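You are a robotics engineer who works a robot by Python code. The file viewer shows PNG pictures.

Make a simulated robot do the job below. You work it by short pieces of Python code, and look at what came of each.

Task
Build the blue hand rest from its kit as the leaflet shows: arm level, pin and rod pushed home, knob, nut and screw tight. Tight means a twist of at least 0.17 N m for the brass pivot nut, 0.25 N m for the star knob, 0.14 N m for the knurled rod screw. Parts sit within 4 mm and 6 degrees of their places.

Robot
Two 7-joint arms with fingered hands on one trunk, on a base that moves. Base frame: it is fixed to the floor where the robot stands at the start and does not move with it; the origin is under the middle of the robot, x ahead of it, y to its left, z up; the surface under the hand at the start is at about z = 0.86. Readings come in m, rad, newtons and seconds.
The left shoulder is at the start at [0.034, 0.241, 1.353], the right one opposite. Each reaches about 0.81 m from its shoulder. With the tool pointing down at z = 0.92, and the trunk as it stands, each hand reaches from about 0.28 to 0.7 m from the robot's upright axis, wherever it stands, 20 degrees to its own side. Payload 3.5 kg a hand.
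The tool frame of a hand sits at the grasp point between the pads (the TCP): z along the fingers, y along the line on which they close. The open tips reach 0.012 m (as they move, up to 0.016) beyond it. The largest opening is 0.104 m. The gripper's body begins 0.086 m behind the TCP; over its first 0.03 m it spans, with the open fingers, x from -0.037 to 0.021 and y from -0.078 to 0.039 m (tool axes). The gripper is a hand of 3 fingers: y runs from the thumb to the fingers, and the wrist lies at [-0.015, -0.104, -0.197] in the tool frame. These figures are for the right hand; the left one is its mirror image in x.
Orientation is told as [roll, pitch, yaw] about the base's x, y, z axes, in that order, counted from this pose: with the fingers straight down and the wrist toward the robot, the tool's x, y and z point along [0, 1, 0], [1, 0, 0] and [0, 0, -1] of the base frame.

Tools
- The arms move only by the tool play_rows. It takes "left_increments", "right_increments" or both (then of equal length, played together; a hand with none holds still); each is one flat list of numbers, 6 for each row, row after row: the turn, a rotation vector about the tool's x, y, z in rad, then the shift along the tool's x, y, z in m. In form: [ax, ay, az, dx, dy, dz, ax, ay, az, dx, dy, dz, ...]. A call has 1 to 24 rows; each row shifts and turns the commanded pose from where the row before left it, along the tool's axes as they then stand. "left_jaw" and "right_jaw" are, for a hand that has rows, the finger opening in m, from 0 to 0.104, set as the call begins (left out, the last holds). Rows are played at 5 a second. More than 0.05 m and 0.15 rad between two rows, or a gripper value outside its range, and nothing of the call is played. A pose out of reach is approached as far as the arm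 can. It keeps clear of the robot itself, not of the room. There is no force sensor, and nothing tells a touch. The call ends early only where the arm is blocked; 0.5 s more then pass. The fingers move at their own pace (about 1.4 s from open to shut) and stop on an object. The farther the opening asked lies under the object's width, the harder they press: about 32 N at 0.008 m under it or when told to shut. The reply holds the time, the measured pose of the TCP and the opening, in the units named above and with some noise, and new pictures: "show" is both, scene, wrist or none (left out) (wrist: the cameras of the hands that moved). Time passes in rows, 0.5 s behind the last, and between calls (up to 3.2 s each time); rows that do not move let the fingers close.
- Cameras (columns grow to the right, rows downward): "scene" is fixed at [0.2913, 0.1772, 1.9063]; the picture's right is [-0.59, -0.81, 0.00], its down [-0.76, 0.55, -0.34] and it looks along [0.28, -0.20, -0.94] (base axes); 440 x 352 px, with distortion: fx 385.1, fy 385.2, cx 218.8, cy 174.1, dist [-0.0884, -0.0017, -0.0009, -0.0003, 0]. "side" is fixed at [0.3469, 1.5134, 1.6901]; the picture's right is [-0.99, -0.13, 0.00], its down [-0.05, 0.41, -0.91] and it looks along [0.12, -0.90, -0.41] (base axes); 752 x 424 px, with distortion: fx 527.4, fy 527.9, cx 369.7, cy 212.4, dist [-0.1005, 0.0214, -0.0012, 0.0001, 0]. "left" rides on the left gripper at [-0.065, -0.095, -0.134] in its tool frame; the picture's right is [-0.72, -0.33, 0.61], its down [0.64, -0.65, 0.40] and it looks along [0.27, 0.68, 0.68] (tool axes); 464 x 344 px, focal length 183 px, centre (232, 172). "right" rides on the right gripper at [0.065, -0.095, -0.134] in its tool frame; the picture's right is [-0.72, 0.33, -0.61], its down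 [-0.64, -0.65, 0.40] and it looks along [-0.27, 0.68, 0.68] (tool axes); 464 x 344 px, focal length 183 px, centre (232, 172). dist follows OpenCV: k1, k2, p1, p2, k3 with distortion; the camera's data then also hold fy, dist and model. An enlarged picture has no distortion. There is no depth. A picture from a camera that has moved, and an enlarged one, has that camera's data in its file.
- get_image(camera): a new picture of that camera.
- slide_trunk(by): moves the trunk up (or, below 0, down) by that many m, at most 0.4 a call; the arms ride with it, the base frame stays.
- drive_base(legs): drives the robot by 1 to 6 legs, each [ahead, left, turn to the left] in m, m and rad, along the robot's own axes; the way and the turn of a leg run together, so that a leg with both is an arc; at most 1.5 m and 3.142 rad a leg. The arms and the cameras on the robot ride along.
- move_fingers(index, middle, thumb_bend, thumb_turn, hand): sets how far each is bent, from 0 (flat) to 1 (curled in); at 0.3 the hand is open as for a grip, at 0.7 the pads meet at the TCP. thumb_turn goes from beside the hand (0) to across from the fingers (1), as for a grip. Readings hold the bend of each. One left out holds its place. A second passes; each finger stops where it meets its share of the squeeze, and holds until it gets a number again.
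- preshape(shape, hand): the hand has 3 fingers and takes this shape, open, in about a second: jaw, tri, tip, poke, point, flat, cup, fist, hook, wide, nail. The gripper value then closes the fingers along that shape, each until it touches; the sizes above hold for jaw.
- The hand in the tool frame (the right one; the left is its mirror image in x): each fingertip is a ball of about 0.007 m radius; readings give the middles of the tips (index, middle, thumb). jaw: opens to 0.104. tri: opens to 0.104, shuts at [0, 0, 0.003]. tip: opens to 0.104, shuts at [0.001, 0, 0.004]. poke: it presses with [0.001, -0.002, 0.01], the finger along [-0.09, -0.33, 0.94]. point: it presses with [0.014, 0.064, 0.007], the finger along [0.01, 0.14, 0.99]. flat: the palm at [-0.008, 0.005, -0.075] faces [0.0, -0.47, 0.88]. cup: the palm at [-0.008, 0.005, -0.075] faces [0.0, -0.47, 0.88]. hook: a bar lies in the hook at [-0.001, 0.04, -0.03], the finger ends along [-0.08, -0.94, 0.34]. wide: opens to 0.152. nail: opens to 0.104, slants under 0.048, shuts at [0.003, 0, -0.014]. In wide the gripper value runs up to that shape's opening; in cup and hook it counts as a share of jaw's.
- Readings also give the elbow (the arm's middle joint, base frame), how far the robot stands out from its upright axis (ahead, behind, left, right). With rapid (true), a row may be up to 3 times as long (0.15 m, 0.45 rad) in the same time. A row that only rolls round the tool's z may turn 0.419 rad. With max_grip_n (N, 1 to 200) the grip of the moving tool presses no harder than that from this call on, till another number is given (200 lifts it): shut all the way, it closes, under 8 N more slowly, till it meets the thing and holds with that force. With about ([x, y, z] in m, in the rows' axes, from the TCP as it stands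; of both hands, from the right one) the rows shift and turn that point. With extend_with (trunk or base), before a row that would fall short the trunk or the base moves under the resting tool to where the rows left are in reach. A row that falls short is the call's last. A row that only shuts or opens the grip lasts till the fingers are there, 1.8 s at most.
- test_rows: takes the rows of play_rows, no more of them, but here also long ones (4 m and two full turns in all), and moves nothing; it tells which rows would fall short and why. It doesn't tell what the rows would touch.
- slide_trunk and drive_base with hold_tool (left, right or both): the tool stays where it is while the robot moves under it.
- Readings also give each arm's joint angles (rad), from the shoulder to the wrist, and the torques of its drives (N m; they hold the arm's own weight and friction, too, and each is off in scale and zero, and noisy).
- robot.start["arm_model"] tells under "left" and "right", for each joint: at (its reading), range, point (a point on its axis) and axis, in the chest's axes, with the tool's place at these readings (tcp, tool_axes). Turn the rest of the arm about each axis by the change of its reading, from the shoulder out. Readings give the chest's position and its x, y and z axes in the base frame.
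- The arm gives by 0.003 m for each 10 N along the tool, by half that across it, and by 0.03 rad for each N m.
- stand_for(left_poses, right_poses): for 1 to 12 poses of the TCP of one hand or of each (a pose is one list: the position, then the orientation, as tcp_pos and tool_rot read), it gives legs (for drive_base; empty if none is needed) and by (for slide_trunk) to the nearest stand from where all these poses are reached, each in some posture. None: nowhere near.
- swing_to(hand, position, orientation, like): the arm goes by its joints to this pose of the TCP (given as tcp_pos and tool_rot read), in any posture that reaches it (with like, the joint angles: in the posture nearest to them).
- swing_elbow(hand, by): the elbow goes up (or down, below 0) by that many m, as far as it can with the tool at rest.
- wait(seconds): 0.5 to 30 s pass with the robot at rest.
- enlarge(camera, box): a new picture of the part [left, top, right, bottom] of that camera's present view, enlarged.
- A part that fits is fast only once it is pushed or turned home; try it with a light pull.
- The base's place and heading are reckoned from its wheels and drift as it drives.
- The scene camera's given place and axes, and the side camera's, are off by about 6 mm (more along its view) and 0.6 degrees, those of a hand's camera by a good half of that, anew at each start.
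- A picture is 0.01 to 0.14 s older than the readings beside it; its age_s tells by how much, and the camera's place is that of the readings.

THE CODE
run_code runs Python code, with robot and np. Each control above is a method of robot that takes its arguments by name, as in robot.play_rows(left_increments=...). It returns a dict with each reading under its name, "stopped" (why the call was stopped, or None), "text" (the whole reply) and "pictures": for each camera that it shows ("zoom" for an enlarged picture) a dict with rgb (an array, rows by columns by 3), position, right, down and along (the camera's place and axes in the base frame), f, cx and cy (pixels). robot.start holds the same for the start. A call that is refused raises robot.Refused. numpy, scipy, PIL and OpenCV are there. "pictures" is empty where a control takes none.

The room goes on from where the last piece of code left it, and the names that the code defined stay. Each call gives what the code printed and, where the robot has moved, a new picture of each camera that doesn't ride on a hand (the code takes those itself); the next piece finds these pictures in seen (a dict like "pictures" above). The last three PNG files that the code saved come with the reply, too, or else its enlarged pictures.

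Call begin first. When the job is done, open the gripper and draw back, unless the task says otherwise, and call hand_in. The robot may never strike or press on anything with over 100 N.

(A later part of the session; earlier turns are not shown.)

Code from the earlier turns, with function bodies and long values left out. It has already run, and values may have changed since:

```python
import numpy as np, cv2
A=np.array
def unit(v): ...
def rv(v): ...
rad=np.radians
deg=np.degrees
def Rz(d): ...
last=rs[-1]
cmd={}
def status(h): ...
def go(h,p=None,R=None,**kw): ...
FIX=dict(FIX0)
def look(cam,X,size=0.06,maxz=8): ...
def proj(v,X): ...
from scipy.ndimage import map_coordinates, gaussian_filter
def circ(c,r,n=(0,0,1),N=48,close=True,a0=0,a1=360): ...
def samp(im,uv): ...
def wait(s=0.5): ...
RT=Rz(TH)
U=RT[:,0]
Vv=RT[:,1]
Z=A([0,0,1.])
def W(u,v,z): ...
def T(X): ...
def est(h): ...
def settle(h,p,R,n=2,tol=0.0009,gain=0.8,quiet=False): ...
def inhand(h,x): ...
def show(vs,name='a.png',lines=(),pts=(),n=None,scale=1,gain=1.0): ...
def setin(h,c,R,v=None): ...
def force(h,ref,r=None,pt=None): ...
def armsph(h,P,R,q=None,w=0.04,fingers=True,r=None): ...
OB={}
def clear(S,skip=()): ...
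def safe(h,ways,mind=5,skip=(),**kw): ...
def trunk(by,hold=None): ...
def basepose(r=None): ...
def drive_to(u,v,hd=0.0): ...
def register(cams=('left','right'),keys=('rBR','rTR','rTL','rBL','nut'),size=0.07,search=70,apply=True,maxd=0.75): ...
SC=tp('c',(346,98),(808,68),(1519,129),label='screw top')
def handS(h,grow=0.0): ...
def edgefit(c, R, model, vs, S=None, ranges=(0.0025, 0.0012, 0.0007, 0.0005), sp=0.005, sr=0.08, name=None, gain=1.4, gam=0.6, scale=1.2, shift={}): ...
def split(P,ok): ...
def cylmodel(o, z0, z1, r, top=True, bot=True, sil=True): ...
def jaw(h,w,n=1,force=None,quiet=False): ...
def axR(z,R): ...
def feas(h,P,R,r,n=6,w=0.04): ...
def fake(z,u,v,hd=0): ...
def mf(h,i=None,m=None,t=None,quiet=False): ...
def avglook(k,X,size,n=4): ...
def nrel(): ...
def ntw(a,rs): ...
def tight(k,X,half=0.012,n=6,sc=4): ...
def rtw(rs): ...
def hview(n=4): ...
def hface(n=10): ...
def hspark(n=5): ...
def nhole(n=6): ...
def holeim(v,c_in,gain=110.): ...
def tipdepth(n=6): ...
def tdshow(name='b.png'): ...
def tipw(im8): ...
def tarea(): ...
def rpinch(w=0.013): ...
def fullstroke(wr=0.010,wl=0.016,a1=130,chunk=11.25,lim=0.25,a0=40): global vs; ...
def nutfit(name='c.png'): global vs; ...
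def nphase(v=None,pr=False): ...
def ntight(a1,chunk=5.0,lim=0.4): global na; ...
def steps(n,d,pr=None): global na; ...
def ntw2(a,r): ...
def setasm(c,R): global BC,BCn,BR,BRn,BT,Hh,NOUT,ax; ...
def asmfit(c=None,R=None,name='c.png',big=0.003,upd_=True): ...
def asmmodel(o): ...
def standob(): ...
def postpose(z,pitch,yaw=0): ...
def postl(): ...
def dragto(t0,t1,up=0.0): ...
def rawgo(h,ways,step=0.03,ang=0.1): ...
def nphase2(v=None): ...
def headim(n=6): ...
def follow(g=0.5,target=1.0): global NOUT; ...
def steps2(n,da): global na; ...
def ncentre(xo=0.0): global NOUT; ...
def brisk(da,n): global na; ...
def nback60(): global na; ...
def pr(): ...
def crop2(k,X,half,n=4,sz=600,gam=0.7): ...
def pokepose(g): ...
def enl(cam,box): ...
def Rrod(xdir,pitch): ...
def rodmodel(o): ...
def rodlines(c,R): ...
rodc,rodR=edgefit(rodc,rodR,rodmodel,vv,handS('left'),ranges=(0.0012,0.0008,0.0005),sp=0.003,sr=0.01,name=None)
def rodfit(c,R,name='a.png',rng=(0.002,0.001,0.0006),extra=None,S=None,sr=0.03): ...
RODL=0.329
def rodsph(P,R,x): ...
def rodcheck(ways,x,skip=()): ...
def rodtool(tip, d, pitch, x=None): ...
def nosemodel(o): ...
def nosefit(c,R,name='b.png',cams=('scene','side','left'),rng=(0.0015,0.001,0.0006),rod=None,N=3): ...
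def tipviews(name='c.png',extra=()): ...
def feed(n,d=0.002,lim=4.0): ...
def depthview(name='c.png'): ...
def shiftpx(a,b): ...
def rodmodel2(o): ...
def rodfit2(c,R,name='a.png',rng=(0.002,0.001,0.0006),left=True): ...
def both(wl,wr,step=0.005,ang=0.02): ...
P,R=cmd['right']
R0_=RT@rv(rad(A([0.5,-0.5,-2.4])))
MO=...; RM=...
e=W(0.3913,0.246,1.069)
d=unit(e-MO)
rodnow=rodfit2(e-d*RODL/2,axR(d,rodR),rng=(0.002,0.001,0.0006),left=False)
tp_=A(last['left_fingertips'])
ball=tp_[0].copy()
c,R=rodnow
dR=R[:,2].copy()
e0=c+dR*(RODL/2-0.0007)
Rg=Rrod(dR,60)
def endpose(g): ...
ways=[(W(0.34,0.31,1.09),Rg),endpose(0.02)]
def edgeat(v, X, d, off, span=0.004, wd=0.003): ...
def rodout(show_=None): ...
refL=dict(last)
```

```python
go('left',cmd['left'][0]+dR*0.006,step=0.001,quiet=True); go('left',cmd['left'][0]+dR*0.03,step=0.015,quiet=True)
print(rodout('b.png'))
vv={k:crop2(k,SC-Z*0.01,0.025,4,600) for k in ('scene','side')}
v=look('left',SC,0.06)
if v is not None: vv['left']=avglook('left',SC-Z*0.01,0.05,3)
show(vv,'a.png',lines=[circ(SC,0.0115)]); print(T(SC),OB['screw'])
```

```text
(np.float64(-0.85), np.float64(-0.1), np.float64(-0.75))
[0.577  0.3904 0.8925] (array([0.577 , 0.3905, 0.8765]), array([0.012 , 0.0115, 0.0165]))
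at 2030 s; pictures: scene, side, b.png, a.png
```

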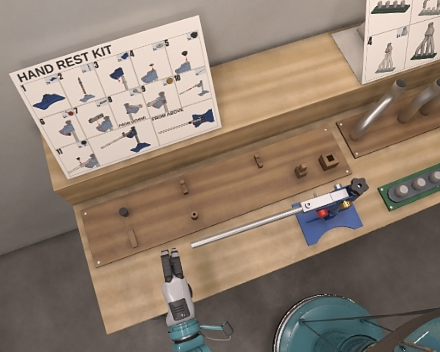

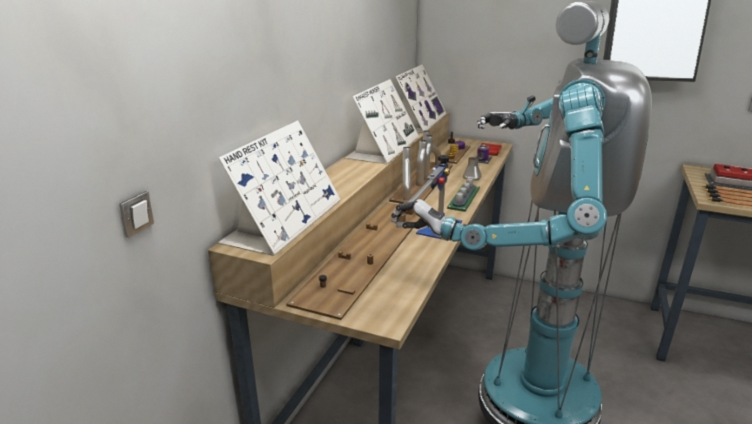

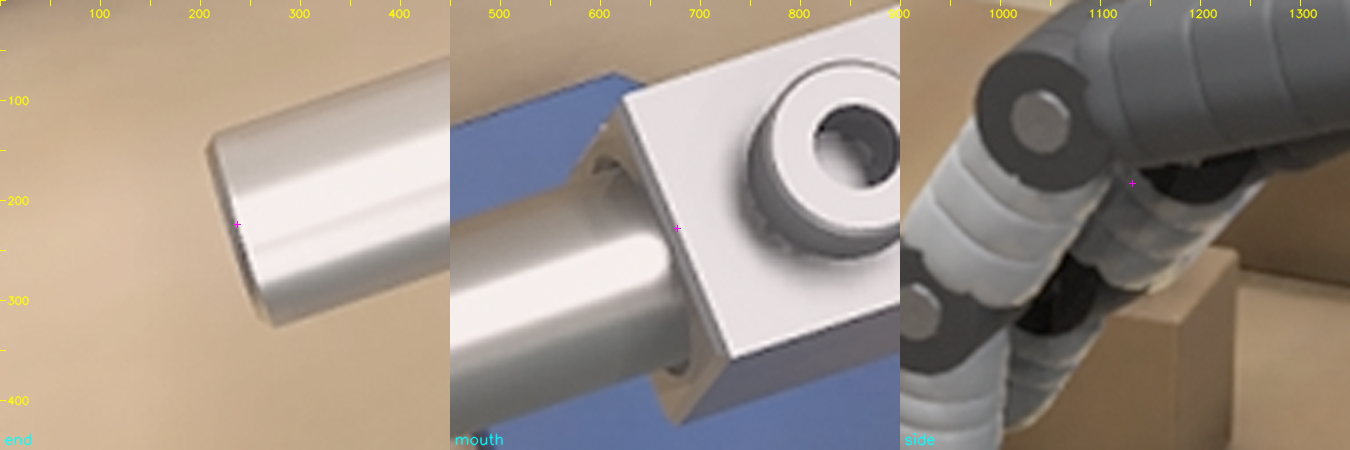

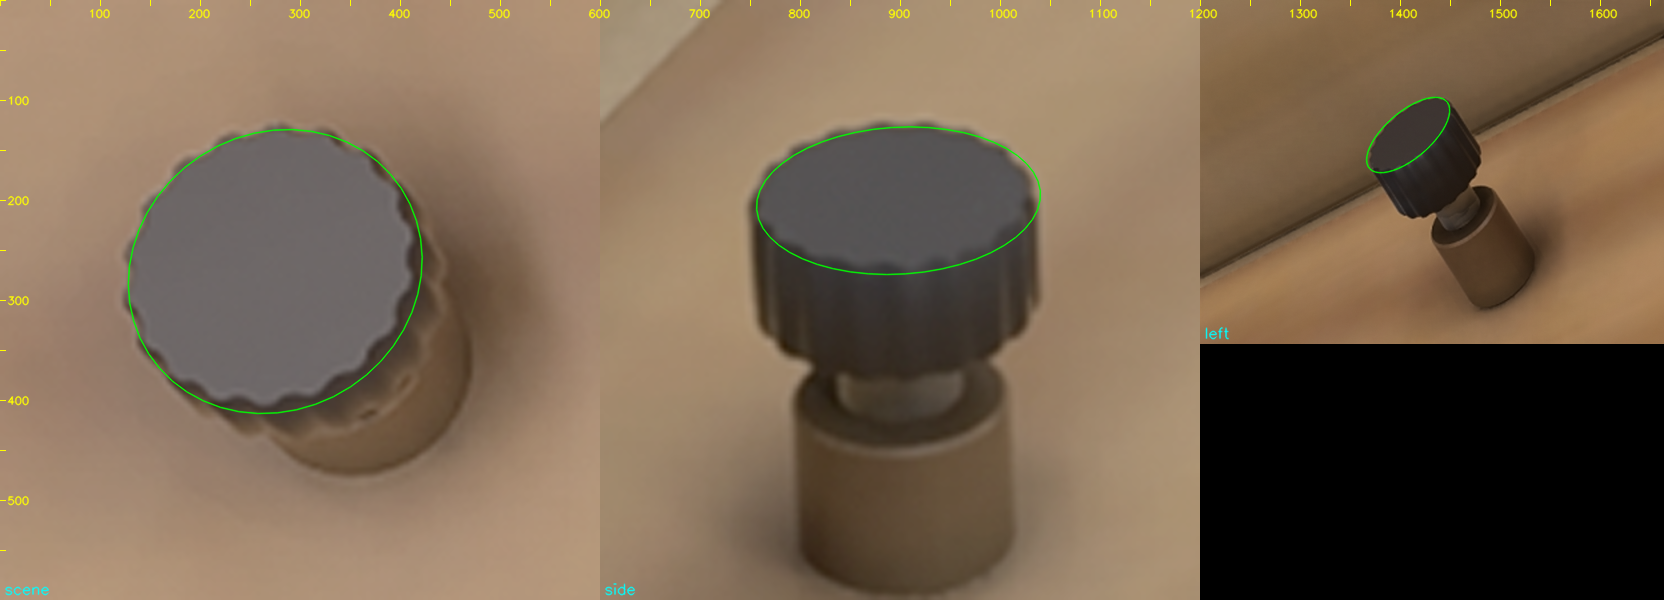

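```python
def Rdn(yaw): return RT@Rz(yaw)@np.stack([[0,1,0],[1,0,0],[0,0,-1]],1).astype(float)
BO=MO+RM@A([0,-0.0136,0.0185]); print('boss',T(BO))
for (z,u,v) in [(1.39,-0.02,0.12),(1.35,-0.04,0.12),(1.33,-0.05,0.10),(1.30,-0.073,0.10)]:
    r=fake(z,u,v); print((z,u,v),[(y,feas('left',SC-Z*0.002,Rdn(y),r,4)) for y in (0,-25)])
for (z,u,v) in [(1.5,-0.08,-0.147),(1.46,-0.08,-0.147),(1.46,-0.05,-0.147),(1.43,-0.08,-0.147)]:
    r=fake(z,u,v); print((z,u,v))
    print('  post',[(zz,p,(lambda f:f and (f[0],f[1][3],f[2]))(feas('right',*postpose(zz,p),r,4))) for zz,p in ((0.98,5),(0.99,15))])
    print('  screw',[(y,(lambda f:f and f[0])(feas('left',BO+Z*0.022,Rdn(y),r,4))) for y in (60,30,0,-30,-60,-90,-120,-150)])
```

```text
boss [ 0.3795 -0.0251  1.0983]
(1.39, -0.02, 0.12) [(0, (0.81, [0.88, 0.46, -1.19, 0.84, 0.67, -0.59, 0.63], (33, 'palm', 'shelf'))), (-25, (0.56, [0.81, 0.34, -0.67, 0.59, 1.09, -0.66, -0.61], (34, 'palm', 'shelf')))]
(1.35, -0.04, 0.12) [(0, (0.88, [0.94, 0.49, -1.15, 0.91, 0.7, -0.69, 0.59], (33, 'palm', 'shelf'))), (-25, (0.66, [0.84, 0.34, -0.55, 0.69, 0.95, -0.79, -0.53], (34, 'palm', 'shelf')))]
(1.33, -0.05, 0.1) [(0, (0.89, [0.98, 0.53, -1.15, 0.93, 0.78, -0.71, 0.53], (33, 'palm', 'shelf'))), (-25, (0.65, [0.89, 0.37, -0.54, 0.69, 0.98, -0.83, -0.57], (34, 'palm', 'shelf')))]
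(1.3, -0.073, 0.1) [(0, (0.85, [1.06, 0.51, -1.13, 0.89, 0.83, -0.76, 0.46], (33, 'palm', 'shelf'))), (-25, (0.59, [0.99, 0.35, -0.52, 0.62, 0.96, -0.88, -0.58], (34, 'palm', 'shelf')))]
(1.5, -0.08, -0.147)
  post [(0.98, 5, None), (0.99, 15, (0.48, 0.52, (58, 'palm', 'brk')))]
  screw [(60, 0.1), (30, 0.25), (0, 0.57), (-30, 0.69), (-60, 0.84), (-90, 0.9), (-120, 0.61), (-150, 0.35)]
(1.46, -0.08, -0.147)
  post [(0.98, 5, (0.41, 0.45, (32, 'flange', 'green'))), (0.99, 15, (0.75, 0.96, (58, 'palm', 'brk')))]
  screw [(60, 0.06), (30, 0.23), (0, 0.46), (-30, 0.61), (-60, 0.72), (-90, 0.82), (-120, 0.55), (-150, 0.3)]
(1.46, -0.05, -0.147)
  post [(0.98, 5, (0.65, 0.73, (32, 'flange', 'green'))), (0.99, 15, (0.82, 1.1, (58, 'palm', 'brk')))]
  screw [(60, 0.06), (30, 0.2), (0, 0.4), (-30, 0.48), (-60, 0.65), (-90, 0.76), (-120, 0.59), (-150, 0.36)]
(1.43, -0.08, -0.147)
  post [(0.98, 5, (0.7, 0.85, (32, 'flange', 'green'))), (0.99, 15, (0.85, 1.17, (58, 'palm', 'brk')))]
  screw [(60, 0.06), (30, 0.2), (0, 0.38), (-30, 0.55), (-60, 0.73), (-90, 0.76), (-120, 0.49), (-150, 0.26)]
at 2030 s; pictures: none, as the robot has not moved
```

```python
safe('left',[(W(0.40,0.34,1.08),Rrod(Vv,45)),(W(0.45,0.30,1.16),Rdn(0))],15)
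def drivecheck(du,dv,dz=0):
    for h in ('left','right'):
        S=armsph(h,*est(h),A(last[h+'_joint angles']),last[h+'_width'])
        print(h,min(clear({k:s+[*W(du*t,dv*t,dz*t),0] for k,s in S.items()})[0] for t in np.linspace(0,1,15)))
o,_=basepose(); o=T(o); print(o); drivecheck(-0.04-o[0],0.12-o[1]); drivecheck(-0.04-o[0],0.12-o[1],-0.04)
```

```text
clear [(44, ('fingers', 'rodon'), '1/10'), (72, ('palm', 'rodon'), '1/10'), (116, ('flange', 'rodon'), '1/10')] ik err 0.0 q [ 0.8   1.08 -0.56  1.57  1.05 -1.21  0.26]
left t 2033.2 p [0.5142 0.172  1.162 ] rpy [ -0.1   0.2 -15.1] err mm [ 1.7 -0.7  2. ] deg [ 0.    0.24 -0.05] w 0.0032 q [ 0.8   1.05 -0.52  1.56  1.04 -1.23  0.24]
[-0.0732 -0.1455  0.    ]
left (89, 'fingers', 'rodon')
right (84, 'fingers', 'knobtop')
left (89, 'fingers', 'rodon')
right (59, 'fingers', 'knobtop')
at 2033 s; pictures: scene, side
```

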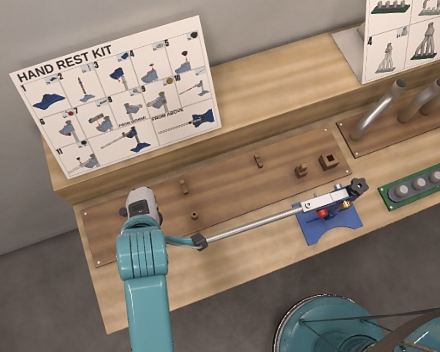

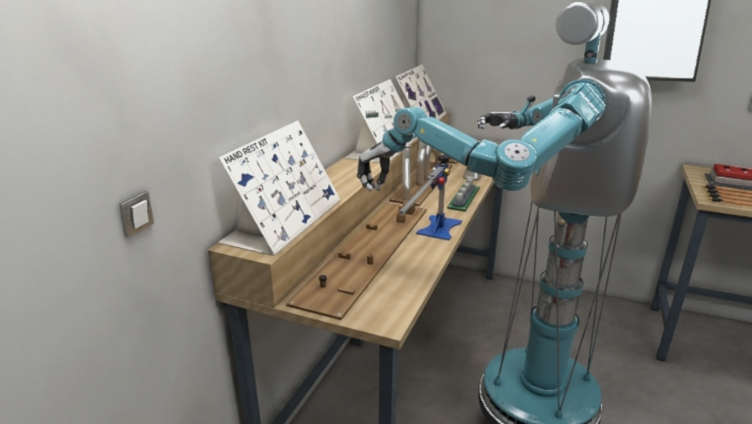

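```python
drive_to(-0.04,0.12); trunk(-0.04); status('left'); status('right')
jaw('left',0.036)
safe('left',[(W(0.53,0.39,1.03),Rdn(0))],20)
ob=register(keys=('rBR','rTR','rTL','rBL'))
```

```text
left cmd re-synced by mm [ 7.3 -7.   1.4] deg [0. 0. 0.] from reading mm [-1.3 -0.5  0.5]
right cmd re-synced by mm [ 2.8 -3.6 -2.2] deg [0. 0. 0.] from reading mm [-0.6 -0.3 -0.3]
base at [-0.046  0.125  0.   ] 0.2
chest [0.0096, 0.129, 1.3484]
left t 2036.6 p [0.6198 0.4188 1.1226] rpy [ -0.2   0.1 -15.4] err mm [2.  0.8 1.2] deg [-0.21  0.12 -0.16] w 0.0032 q [ 0.73  1.   -0.38  1.58  0.98 -1.3   0.21]
right t 2036.6 p [ 0.2602 -0.0721  1.1783] rpy [ 86.5  -0.6 -17. ] err mm [-0.5  1.2  0.5] deg [ 0.01  0.08 -0.05] w 0.0496 q [-0.31  1.3  -0.35  2.44  1.17  0.18  1.21]
left tri w 0.0346 tips [[-9.4, 25.1, 4.2], [9.3, 25.1, 3.8], [0.2, -26.0, 3.1]] [0.56, 0.56, 0.56, 1.0]
clear [(94, ('cam', 'rodon'), '11/11'), (97, ('fingers', 'shelf'), '11/11'), (98, ('fingers', 'leaflet'), '11/11')] ik err 0.0 q [ 0.76  0.6  -0.63  1.57  0.55 -1.29  0.53]
left t 2040.0 p [0.6131 0.2394 1.0283] rpy [ -0.2   0.2 -15.4] err mm [-0.1  0.6 -1.7] deg [-0.18  0.23 -0.33] w 0.0351 q [ 0.75  0.6  -0.62  1.57  0.55 -1.29  0.52]
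too few landmarks [('left', 'rBL')]
at 2040 s; pictures: scene, side, 5880_zoom.png, 5881_zoom.png
```

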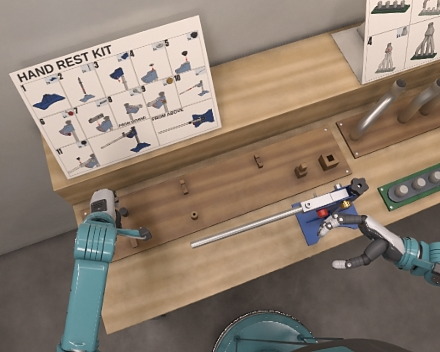

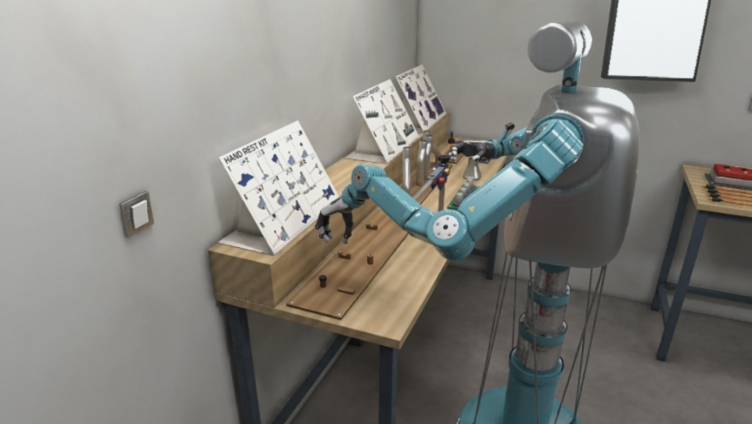

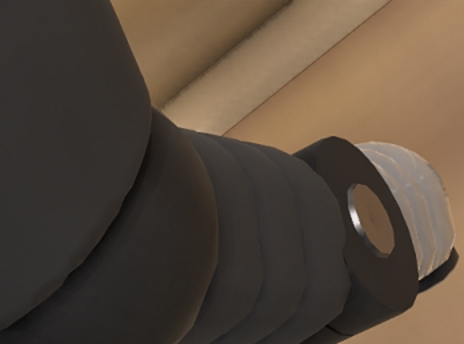

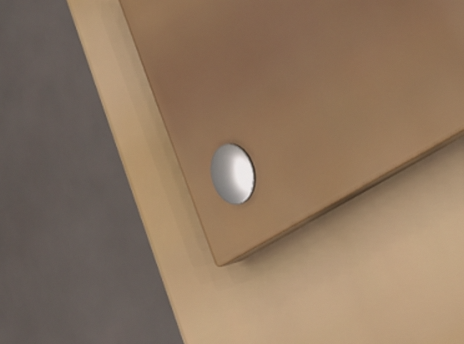

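```python
safe('left',[(SC+Z*0.06-U*0.01,Rdn(0))],20)
ob=register(keys=('rBR','rTR','rTL','rBL'))
def scrmodel(o):
    return cylmodel(o,-0.0105,0,0.0115)
def scrlines(c,R): return [circ(c,0.0115,R[:,2],36),circ(c-R[:,2]*0.0105,0.0115,R[:,2],36)]
vv={'left':avglook('left',SC-Z*0.008,0.05,3),'side':crop2('side',SC-Z*0.008,0.025,3,500)}
show(vv,'a.png',lines=scrlines(SC,RT),scale=1.4)
```

```text
clear [(39, ('fingers', 'shelf'), '5/5'), (49, ('fingers', 'screw'), '5/5'), (58, ('palm', 'shelf'), '5/5')] ik err 0.0 q [ 0.78  0.46 -0.67  1.2   0.49 -1.02  0.43]
left t 2041.1 p [0.6468 0.2281 0.9508] rpy [ -0.3   0.2 -15.5] err mm [-2.2 -1.5 -1.7] deg [-0.22  0.3  -0.45] w 0.0351 q [ 0.77  0.46 -0.66  1.2   0.5  -1.02  0.41]
too few landmarks []
at 2041 s; pictures: scene, side, a.png
```

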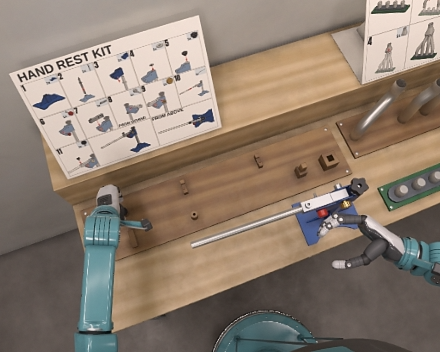

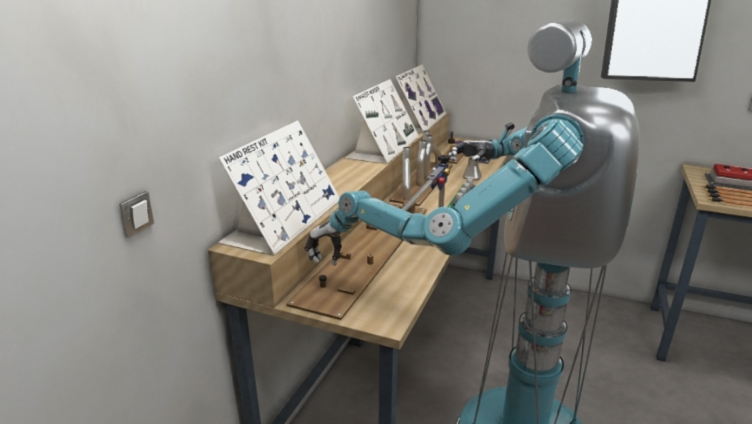

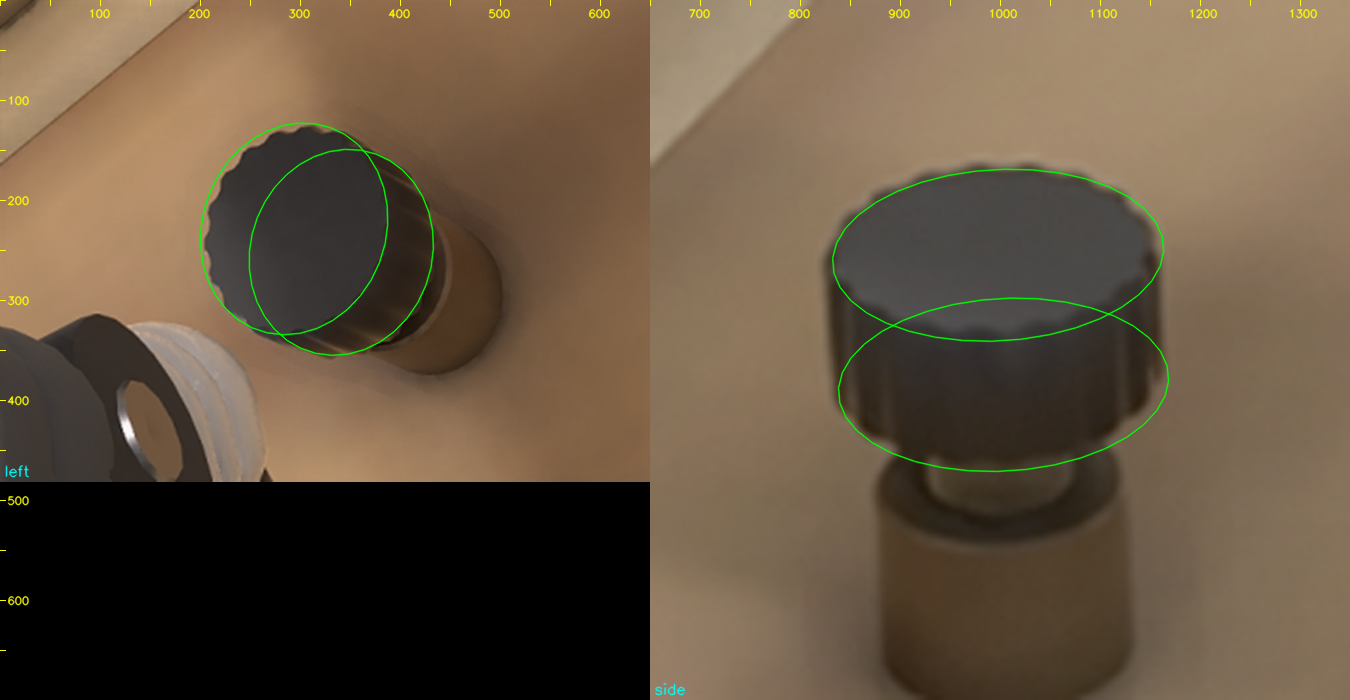

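```python
def scrmodel(o): return cylmodel(o,-0.0100,0,0.0114)
def scrlines(c,R): return [circ(c,0.0114,R[:,2],36),circ(c-R[:,2]*0.010,0.0114,R[:,2],36)]
sc,sR=edgefit(SC,RT,scrmodel,vv,handS('left'),ranges=(0.0015,0.001,0.0006),sp=0.002,sr=0.01); print(T(sc),T(sR[:,2]))
XG=A([0,0.0011,0.0035])   # head middle in the tool frame
Rg=Rdn(0); Pg=sc-Z*0.005-Rg@XG
safe('left',[(Pg+Z*0.025,Rg)],5,step=0.015); settle('left',Pg+Z*0.025,Rg)
go('left',cmd['left'][0]-Z*0.025,step=0.008); settle('left',Pg,Rg)
jaw('left',0.029)
vv={'left':avglook('left',sc-Z*0.005,0.05,3),'side':crop2('side',sc-Z*0.008,0.03,3,500)}
sc2,_=edgefit(sc,RT,scrmodel,vv,handS('left'),ranges=(0.0015,0.001,0.0006),sp=0.002,sr=0.005); print(T(sc2), setin('left',sc2-Z*0.005,RT)[0]*1000)
show(vv,'a.png',lines=scrlines(sc2,RT),scale=1.4)
```

```text
[0.5773 0.3903 0.8926] [-0.0192 -0.0199  0.9996]
clear [(16, ('fingers', 'screw'), '2/2'), (30, ('fingers', 'shelf'), '2/2'), (35, ('palm', 'shelf'), '2/2')] ik err 0.0 q [ 0.79  0.4  -0.68  1.01  0.48 -0.89  0.38]
left t 2042.2 p [0.6567 0.2256 0.9163] rpy [ -0.2   0.2 -15.5] err mm [-1.1 -1.5  0.2] deg [-0.18  0.23 -0.45] w 0.0351 q [ 0.78  0.4  -0.68  1.02  0.49 -0.9   0.37]
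left at [0.5761 0.3895 0.9158] off mm [-0.1 -0.8 -0.3] deg [-0.09  0.17 -0.04] q [ 0.78  0.39 -0.68  1.01  0.48 -0.9   0.37]
left t 2043.7 p [0.6569 0.2286 0.8915] rpy [ -0.1   0.1 -15.1] err mm [-2.5  0.3  0.3] deg [-0.14  0.33 -0.4 ] w 0.0351 q [ 0.78  0.36 -0.68  0.92  0.48 -0.82  0.35]
left at [0.5761 0.3894 0.8914] off mm [-0.  -0.9  0.3] deg [-0.09  0.09  0.02] q [ 0.78  0.36 -0.68  0.91  0.48 -0.81  0.35]
left tri w 0.0289 tips [[-8.1, 19.4, 4.6], [8.6, 20.3, 3.3], [-0.1, -18.6, 2.0]] [0.6, 0.6, 0.59, 1.0]
left cmd off record by mm [-0.8 -0.8 -0.2] deg [-0.11  0.22 -0.23]
[0.5781 0.3906 0.8927] [1.5118 1.9883 3.7959]
at 2046 s; pictures: scene, side, a.png
```

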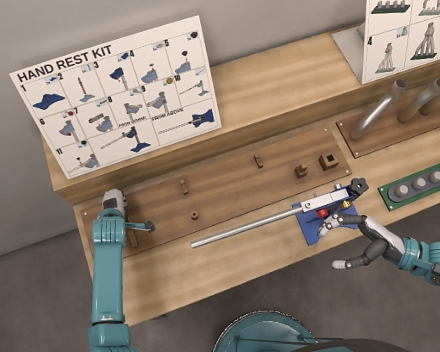

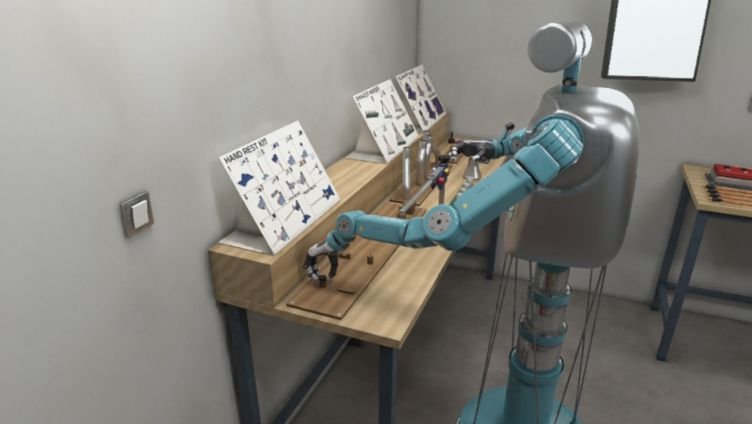

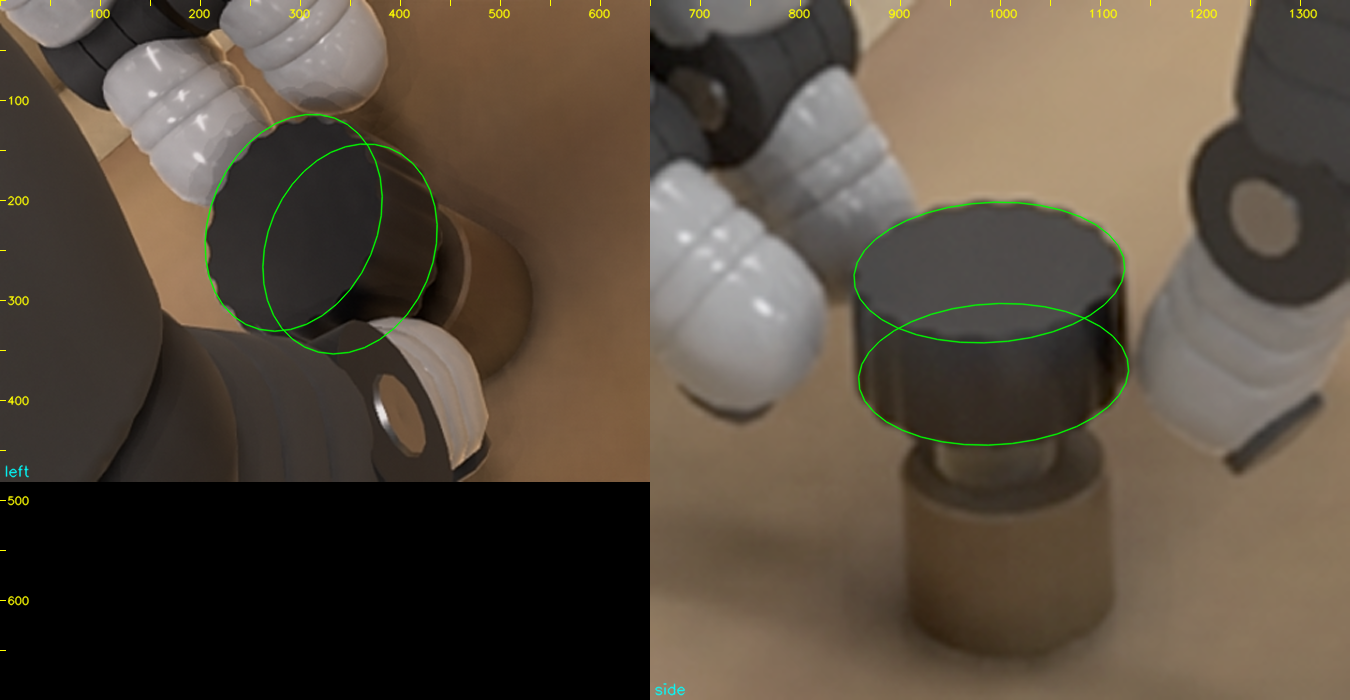

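```python
x=setin('left',sc2-Z*0.005,RT)[0]; P,R=cmd['left']; go('left',P+R@(x-A([0.0002,0.0013,0.0031])),quiet=True)
print(setin('left',sc2-Z*0.005,RT)[0]*1000)
jaw('left',0.023); jaw('left',0.018)
refL=dict(last); xs=setin('left',sc2,RT); print(xs[0]*1000)
P,R=cmd['left']; go('left',P+Z*0.006,step=0.003,quiet=True); print(force('left',refL))
c,R=inhand('left',xs)
vv={'left':avglook('left',c-Z*0.005,0.05,3),'side':crop2('side',c-Z*0.012,0.03,3,500)}
show(vv,'a.png',lines=scrlines(c,R),scale=1.4)
```

```text
[-0.4476  1.3163  2.1251]
left tri w 0.022 tips [[-7.8, 18.2, 4.8], [9.1, 17.9, 3.0], [-0.2, -18.1, 3.0]] [0.61, 0.62, 0.62, 1.0]
left tri w 0.0194 tips [[-8.7, 18.0, 3.8], [8.3, 16.3, 1.9], [-0.2, -13.5, 2.3]] [0.61, 0.63, 0.63, 1.0]
left cmd off record by mm [-0.1 -0.2 -0.6] deg [0.   0.   0.01]
[-1.337   2.7561 -3.0079]
[-0.5525  0.062  -0.7433]
at 2049 s; pictures: scene, side, a.png
```

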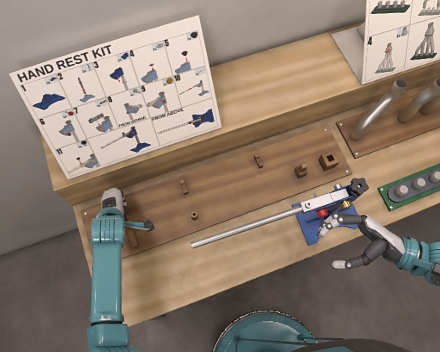

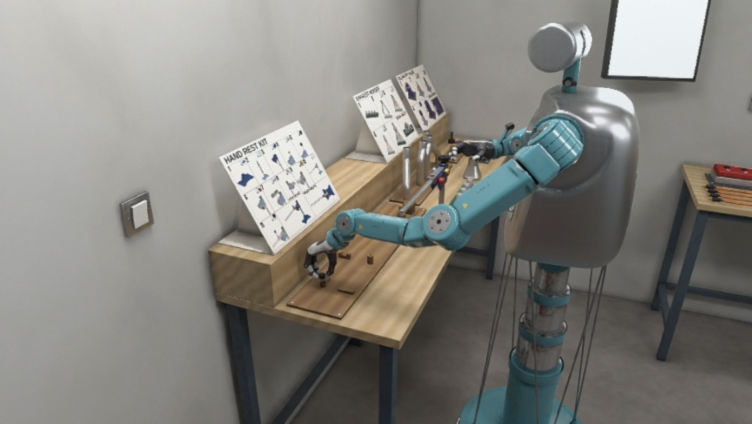

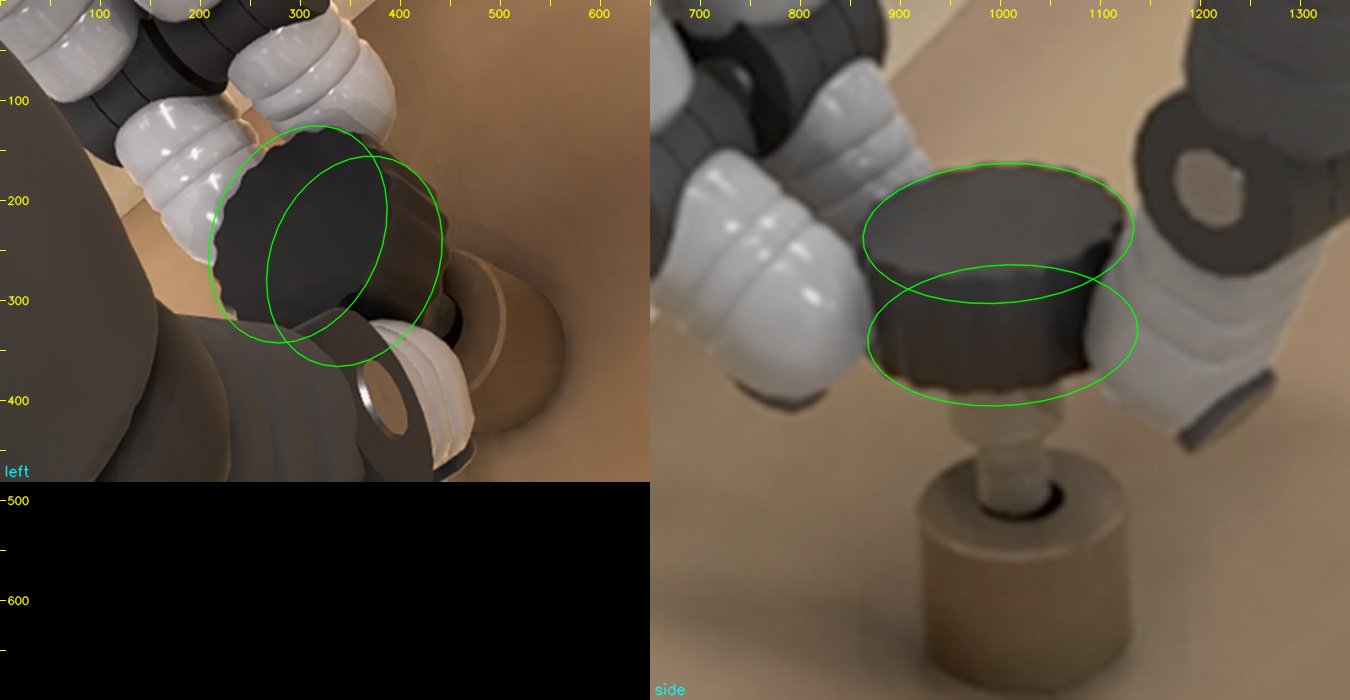

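```python
P,R=cmd['left']; go('left',P+Z*0.014,step=0.003,quiet=True); print(force('left',refL))
c,R=inhand('left',xs)
def scrviews(c,R):
    vv={'left':avglook('left',c-R[:,2]*0.012,0.05,3),'side':crop2('side',c-R[:,2]*0.015,0.03,3,500)}
    return vv
vv=scrviews(c,R)
show(vv,'a.png',lines=scrlines(c,R),scale=1.6); print(last['left_fingertips'])
```

```text
[-1.6197  0.3366  0.3676]
[[-0.0094, 0.0179, 0.0034], [0.0085, 0.016, 0.0042], [0.0001, -0.0155, 0.0028]]
at 2051 s; pictures: scene, side, a.png
```

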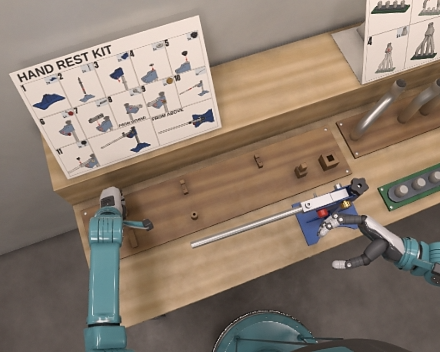

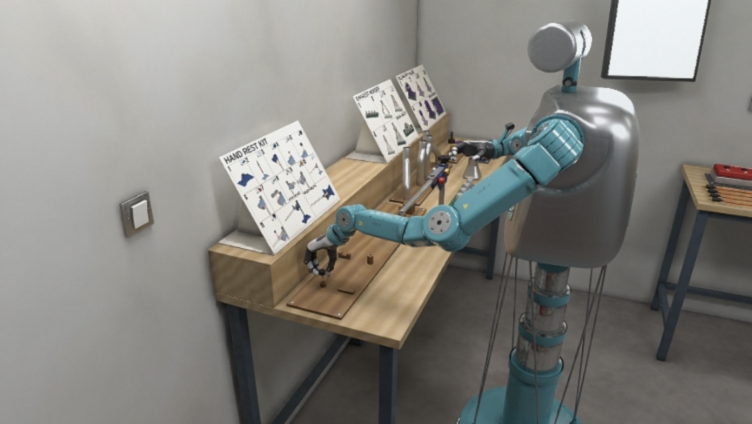

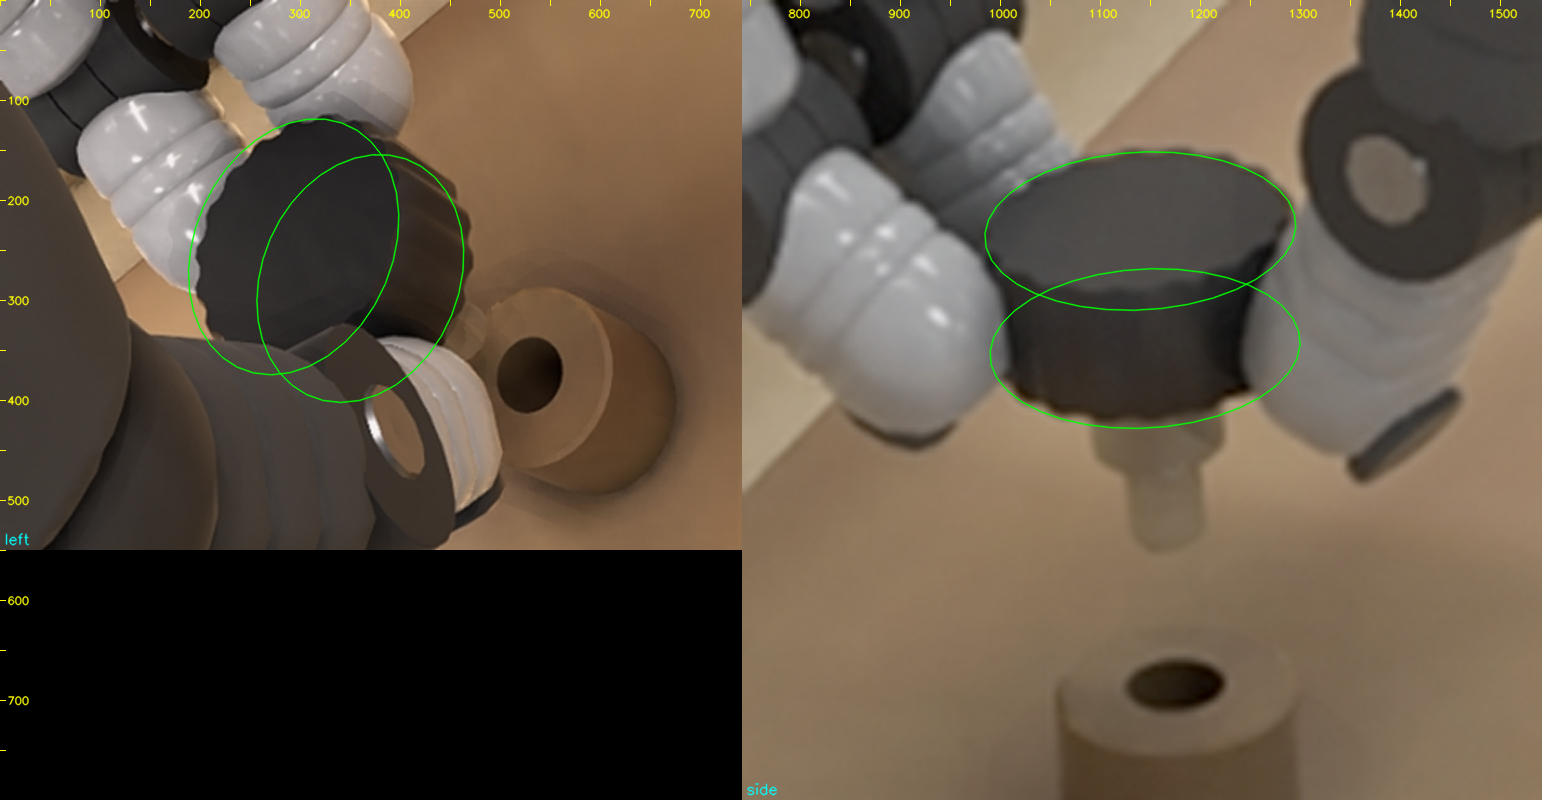

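```python
SN=0.0175; SL=0.0270
def hid(o,Ls,z0,r):
    # drop the parts of polylines hidden behind a disc of radius r at height z0 (camera above)
    out=[]
    for L in Ls:
        L=A(L); t=(z0-L[:,2])/(o[2]-L[:,2]); Xp=L+(o-L)*t[:,None]; out+=split(L,~((np.linalg.norm(Xp[:,:2],axis=1)<r)&(t>0)))
    return out
def scrmodel(o):
    out=cylmodel(o,-0.0100,0,0.0114)
    out+=hid(o,cylmodel(o,-SN,-0.010,0.005,top=False),-0.010,0.012)
    out+=hid(o,hid(o,cylmodel(o,-SL,-SN,0.0029,top=False),-0.010,0.012),-SN,0.0053)
    return [L for L in out if len(L)>1]
def scrlines(c,R): return [circ(c-R[:,2]*z,r,R[:,2],36) for z,r in ((0,0.0114),(0.01,0.0114),(SN,0.005),(SL,0.0029))]
def scrfit(c,R,name='a.png',rng=(0.0015,0.001,0.0006),cams=('left','side'),sr=0.08):
    vv={k:(crop2(k,c-R[:,2]*0.013,0.028,3,500) if k in FIX else avglook(k,c-R[:,2]*0.012,0.05,3)) for k in cams}
    c,R=edgefit(c,R,scrmodel,vv,handS('left',-0.001),ranges=rng,sp=0.002,sr=sr,name=name,scale=1.5)
    x=setin('left',c,R); print('screw',T(c).round(4),'axis',deg(T(R[:,2]))[:2].round(1),'in hand',(x[0]*1000).round(1),deg(x[1][:2,2]).round(1)); return c,R,x
c,R,xs=scrfit(c+Vv*-0.0005,rv(U*rad(4))@R)
mf('left',t=0.655); wait(1)
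c,R,xs=scrfit(*inhand('left',xs),name='b.png'); wait(5)
c,R,xs=scrfit(*inhand('left',xs),name='c.png')
```

```text
screw [0.5797 0.389  0.9124] axis [ 3.8 -1.4] in hand [-2.4  3.4 -2.9] [-1.5  3.7]
left {'thumb_bend': 0.655} -> fingers 0.0183 [0.61, 0.63, 0.66, 1.0] [[-9.4, 17.9, 3.4], [9.0, 17.0, 3.2], [0.4, -13.6, 4.1]]
screw [0.5802 0.389  0.9121] axis [ 1.7 -2. ] in hand [-2.2  4.  -2.3] [-2.2  1.6]
screw [0.5802 0.389  0.9122] axis [ 1.7 -2.2] in hand [-2.2  3.9 -2.4] [-2.4  1.7]
at 2058 s; pictures: scene, side, a.png, b.png, c.png
```

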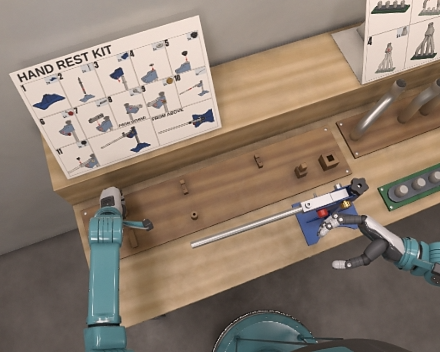

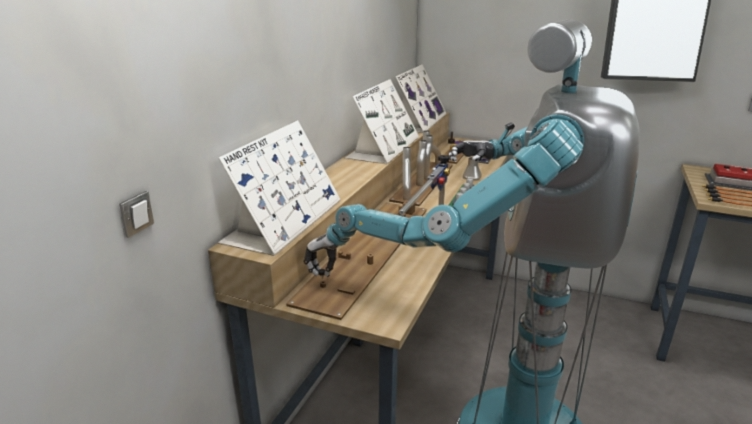

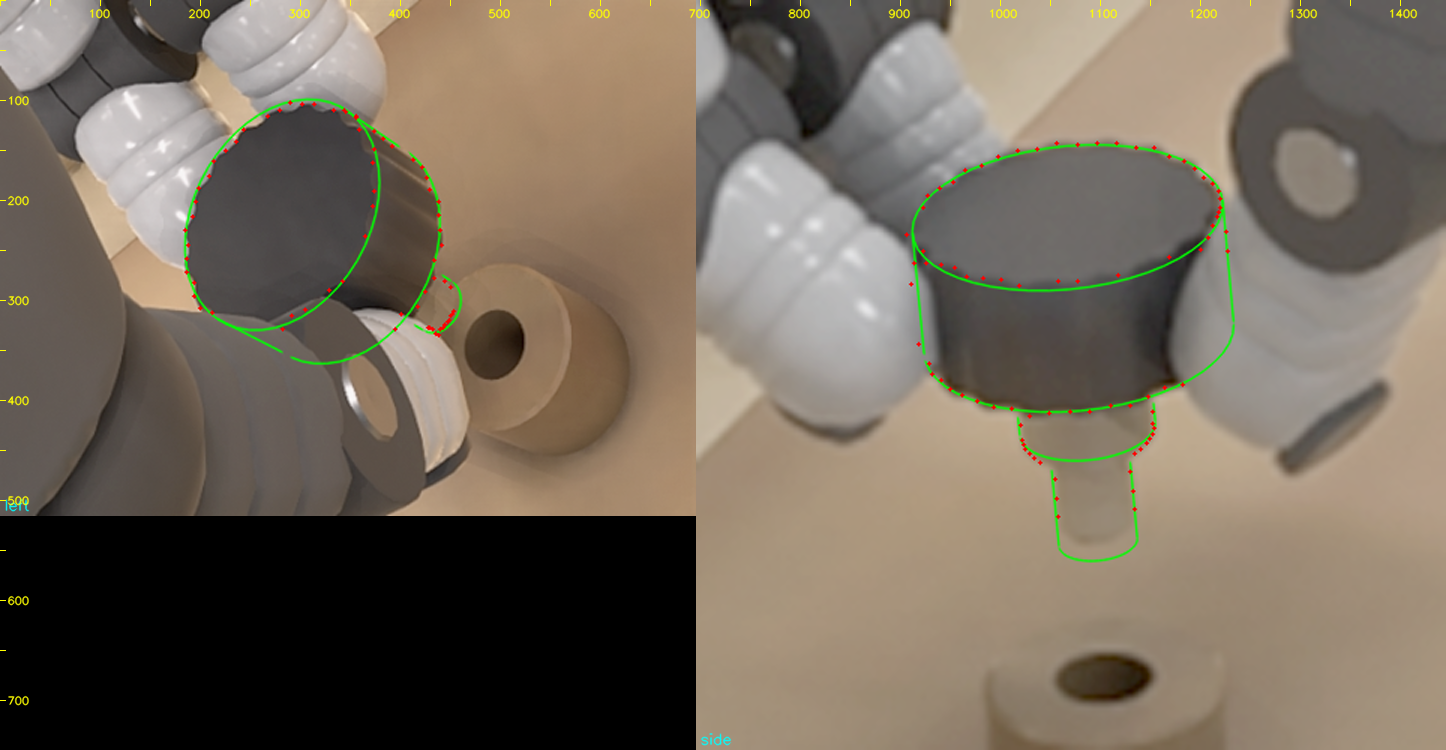

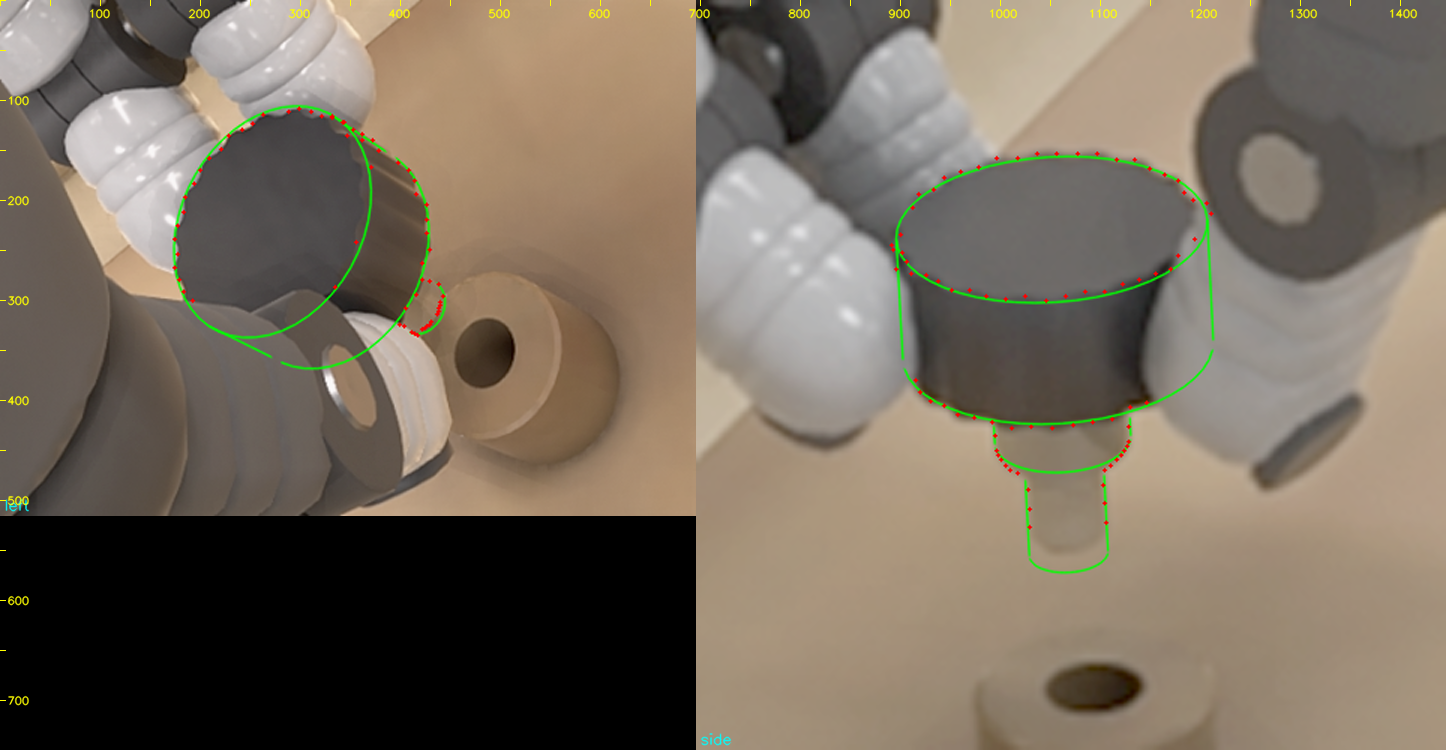

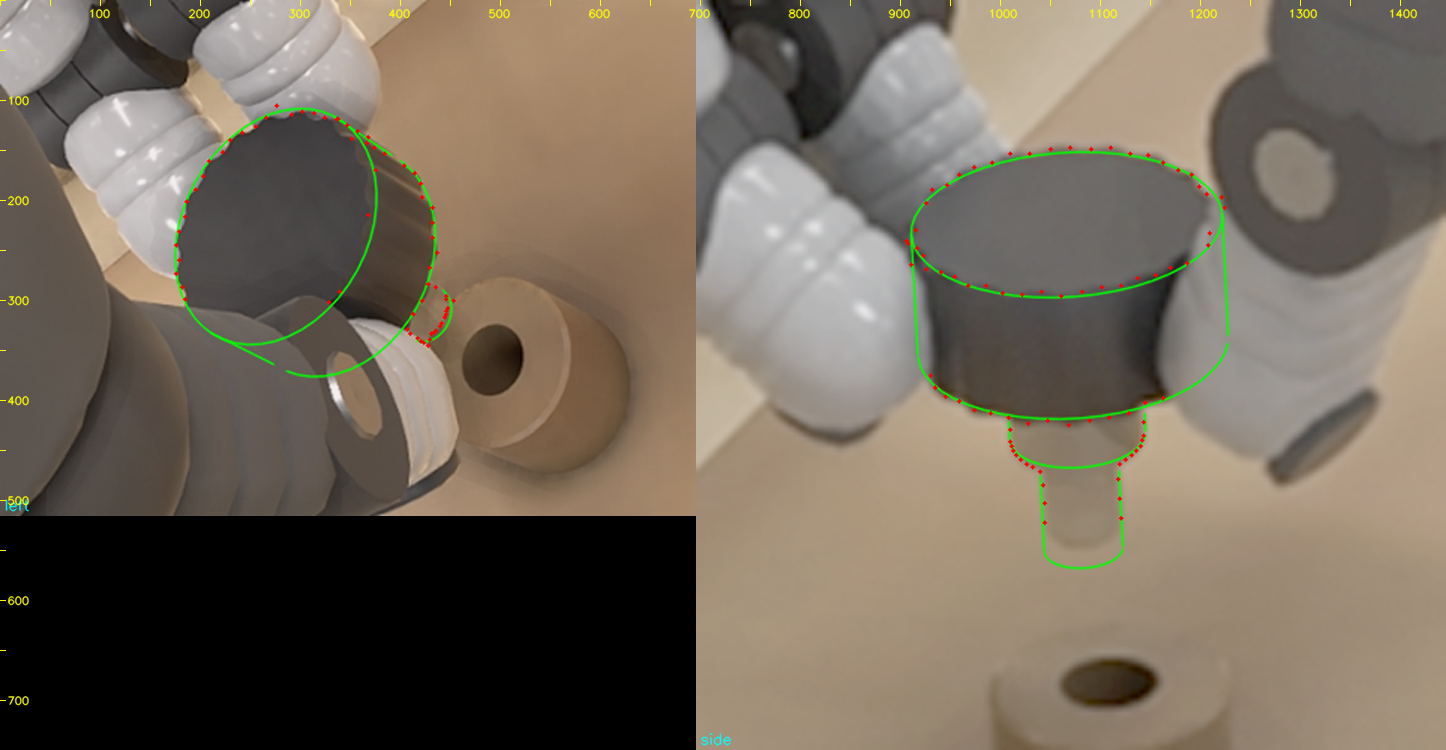

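```python
SL=0.0257
safe('left',[(W(0.56,0.39,0.96),Rdn(0)),(W(0.53,0.38,1.08),Rdn(0))],15,step=0.02)
trunk(0.12); status('left'); status('right')
o,_=basepose(); o=T(o); drivecheck(-0.08-o[0],-0.147-o[1])
c,R,xs=scrfit(*inhand('left',xs),name='a.png')
```

```text
clear [(23, ('fingers', 'screw'), '1/10'), (40, ('fingers', 'shelf'), '1/10'), (42, ('palm', 'shelf'), '1/10')] ik err 0.0 q [ 0.83  0.58 -0.59  1.63  0.56 -1.44  0.52]
left t 2060.1 p [0.6127 0.2284 1.0775] rpy [ -0.1   0.1 -15.1] err mm [ 2.1 -0.7 -2.5] deg [-0.1   0.09  0.01] w 0.0183 q [ 0.83  0.58 -0.6   1.62  0.56 -1.42  0.53]
chest [-0.0017, 0.1312, 1.4676]
left t 2062.1 p [0.6103 0.2307 1.1996] rpy [ -0.2   0.2 -15.1] err mm [-0.3  1.6 -0.4] deg [-0.18  0.23  0.01] w 0.0183 q [ 0.77  0.48 -0.47  1.57  0.48 -1.46  0.42]
right t 2062.1 p [ 0.2617 -0.0734  1.2957] rpy [ 86.6  -0.6 -17. ] err mm [ 1.  -0.1 -2.1] deg [ 0.12  0.05 -0.05] w 0.0496 q [-0.24  1.28 -0.42  2.4   1.14  0.17  1.25]
left (103, 'fingers', 'leaflet')
right (157, 'fingers', 'knobtop')
screw [0.5337 0.379  1.2014] axis [ 2.4 -0.6] in hand [-1.8  4.3 -2.1] [-0.8  2.2]
at 2062 s; pictures: scene, side, a.png
```

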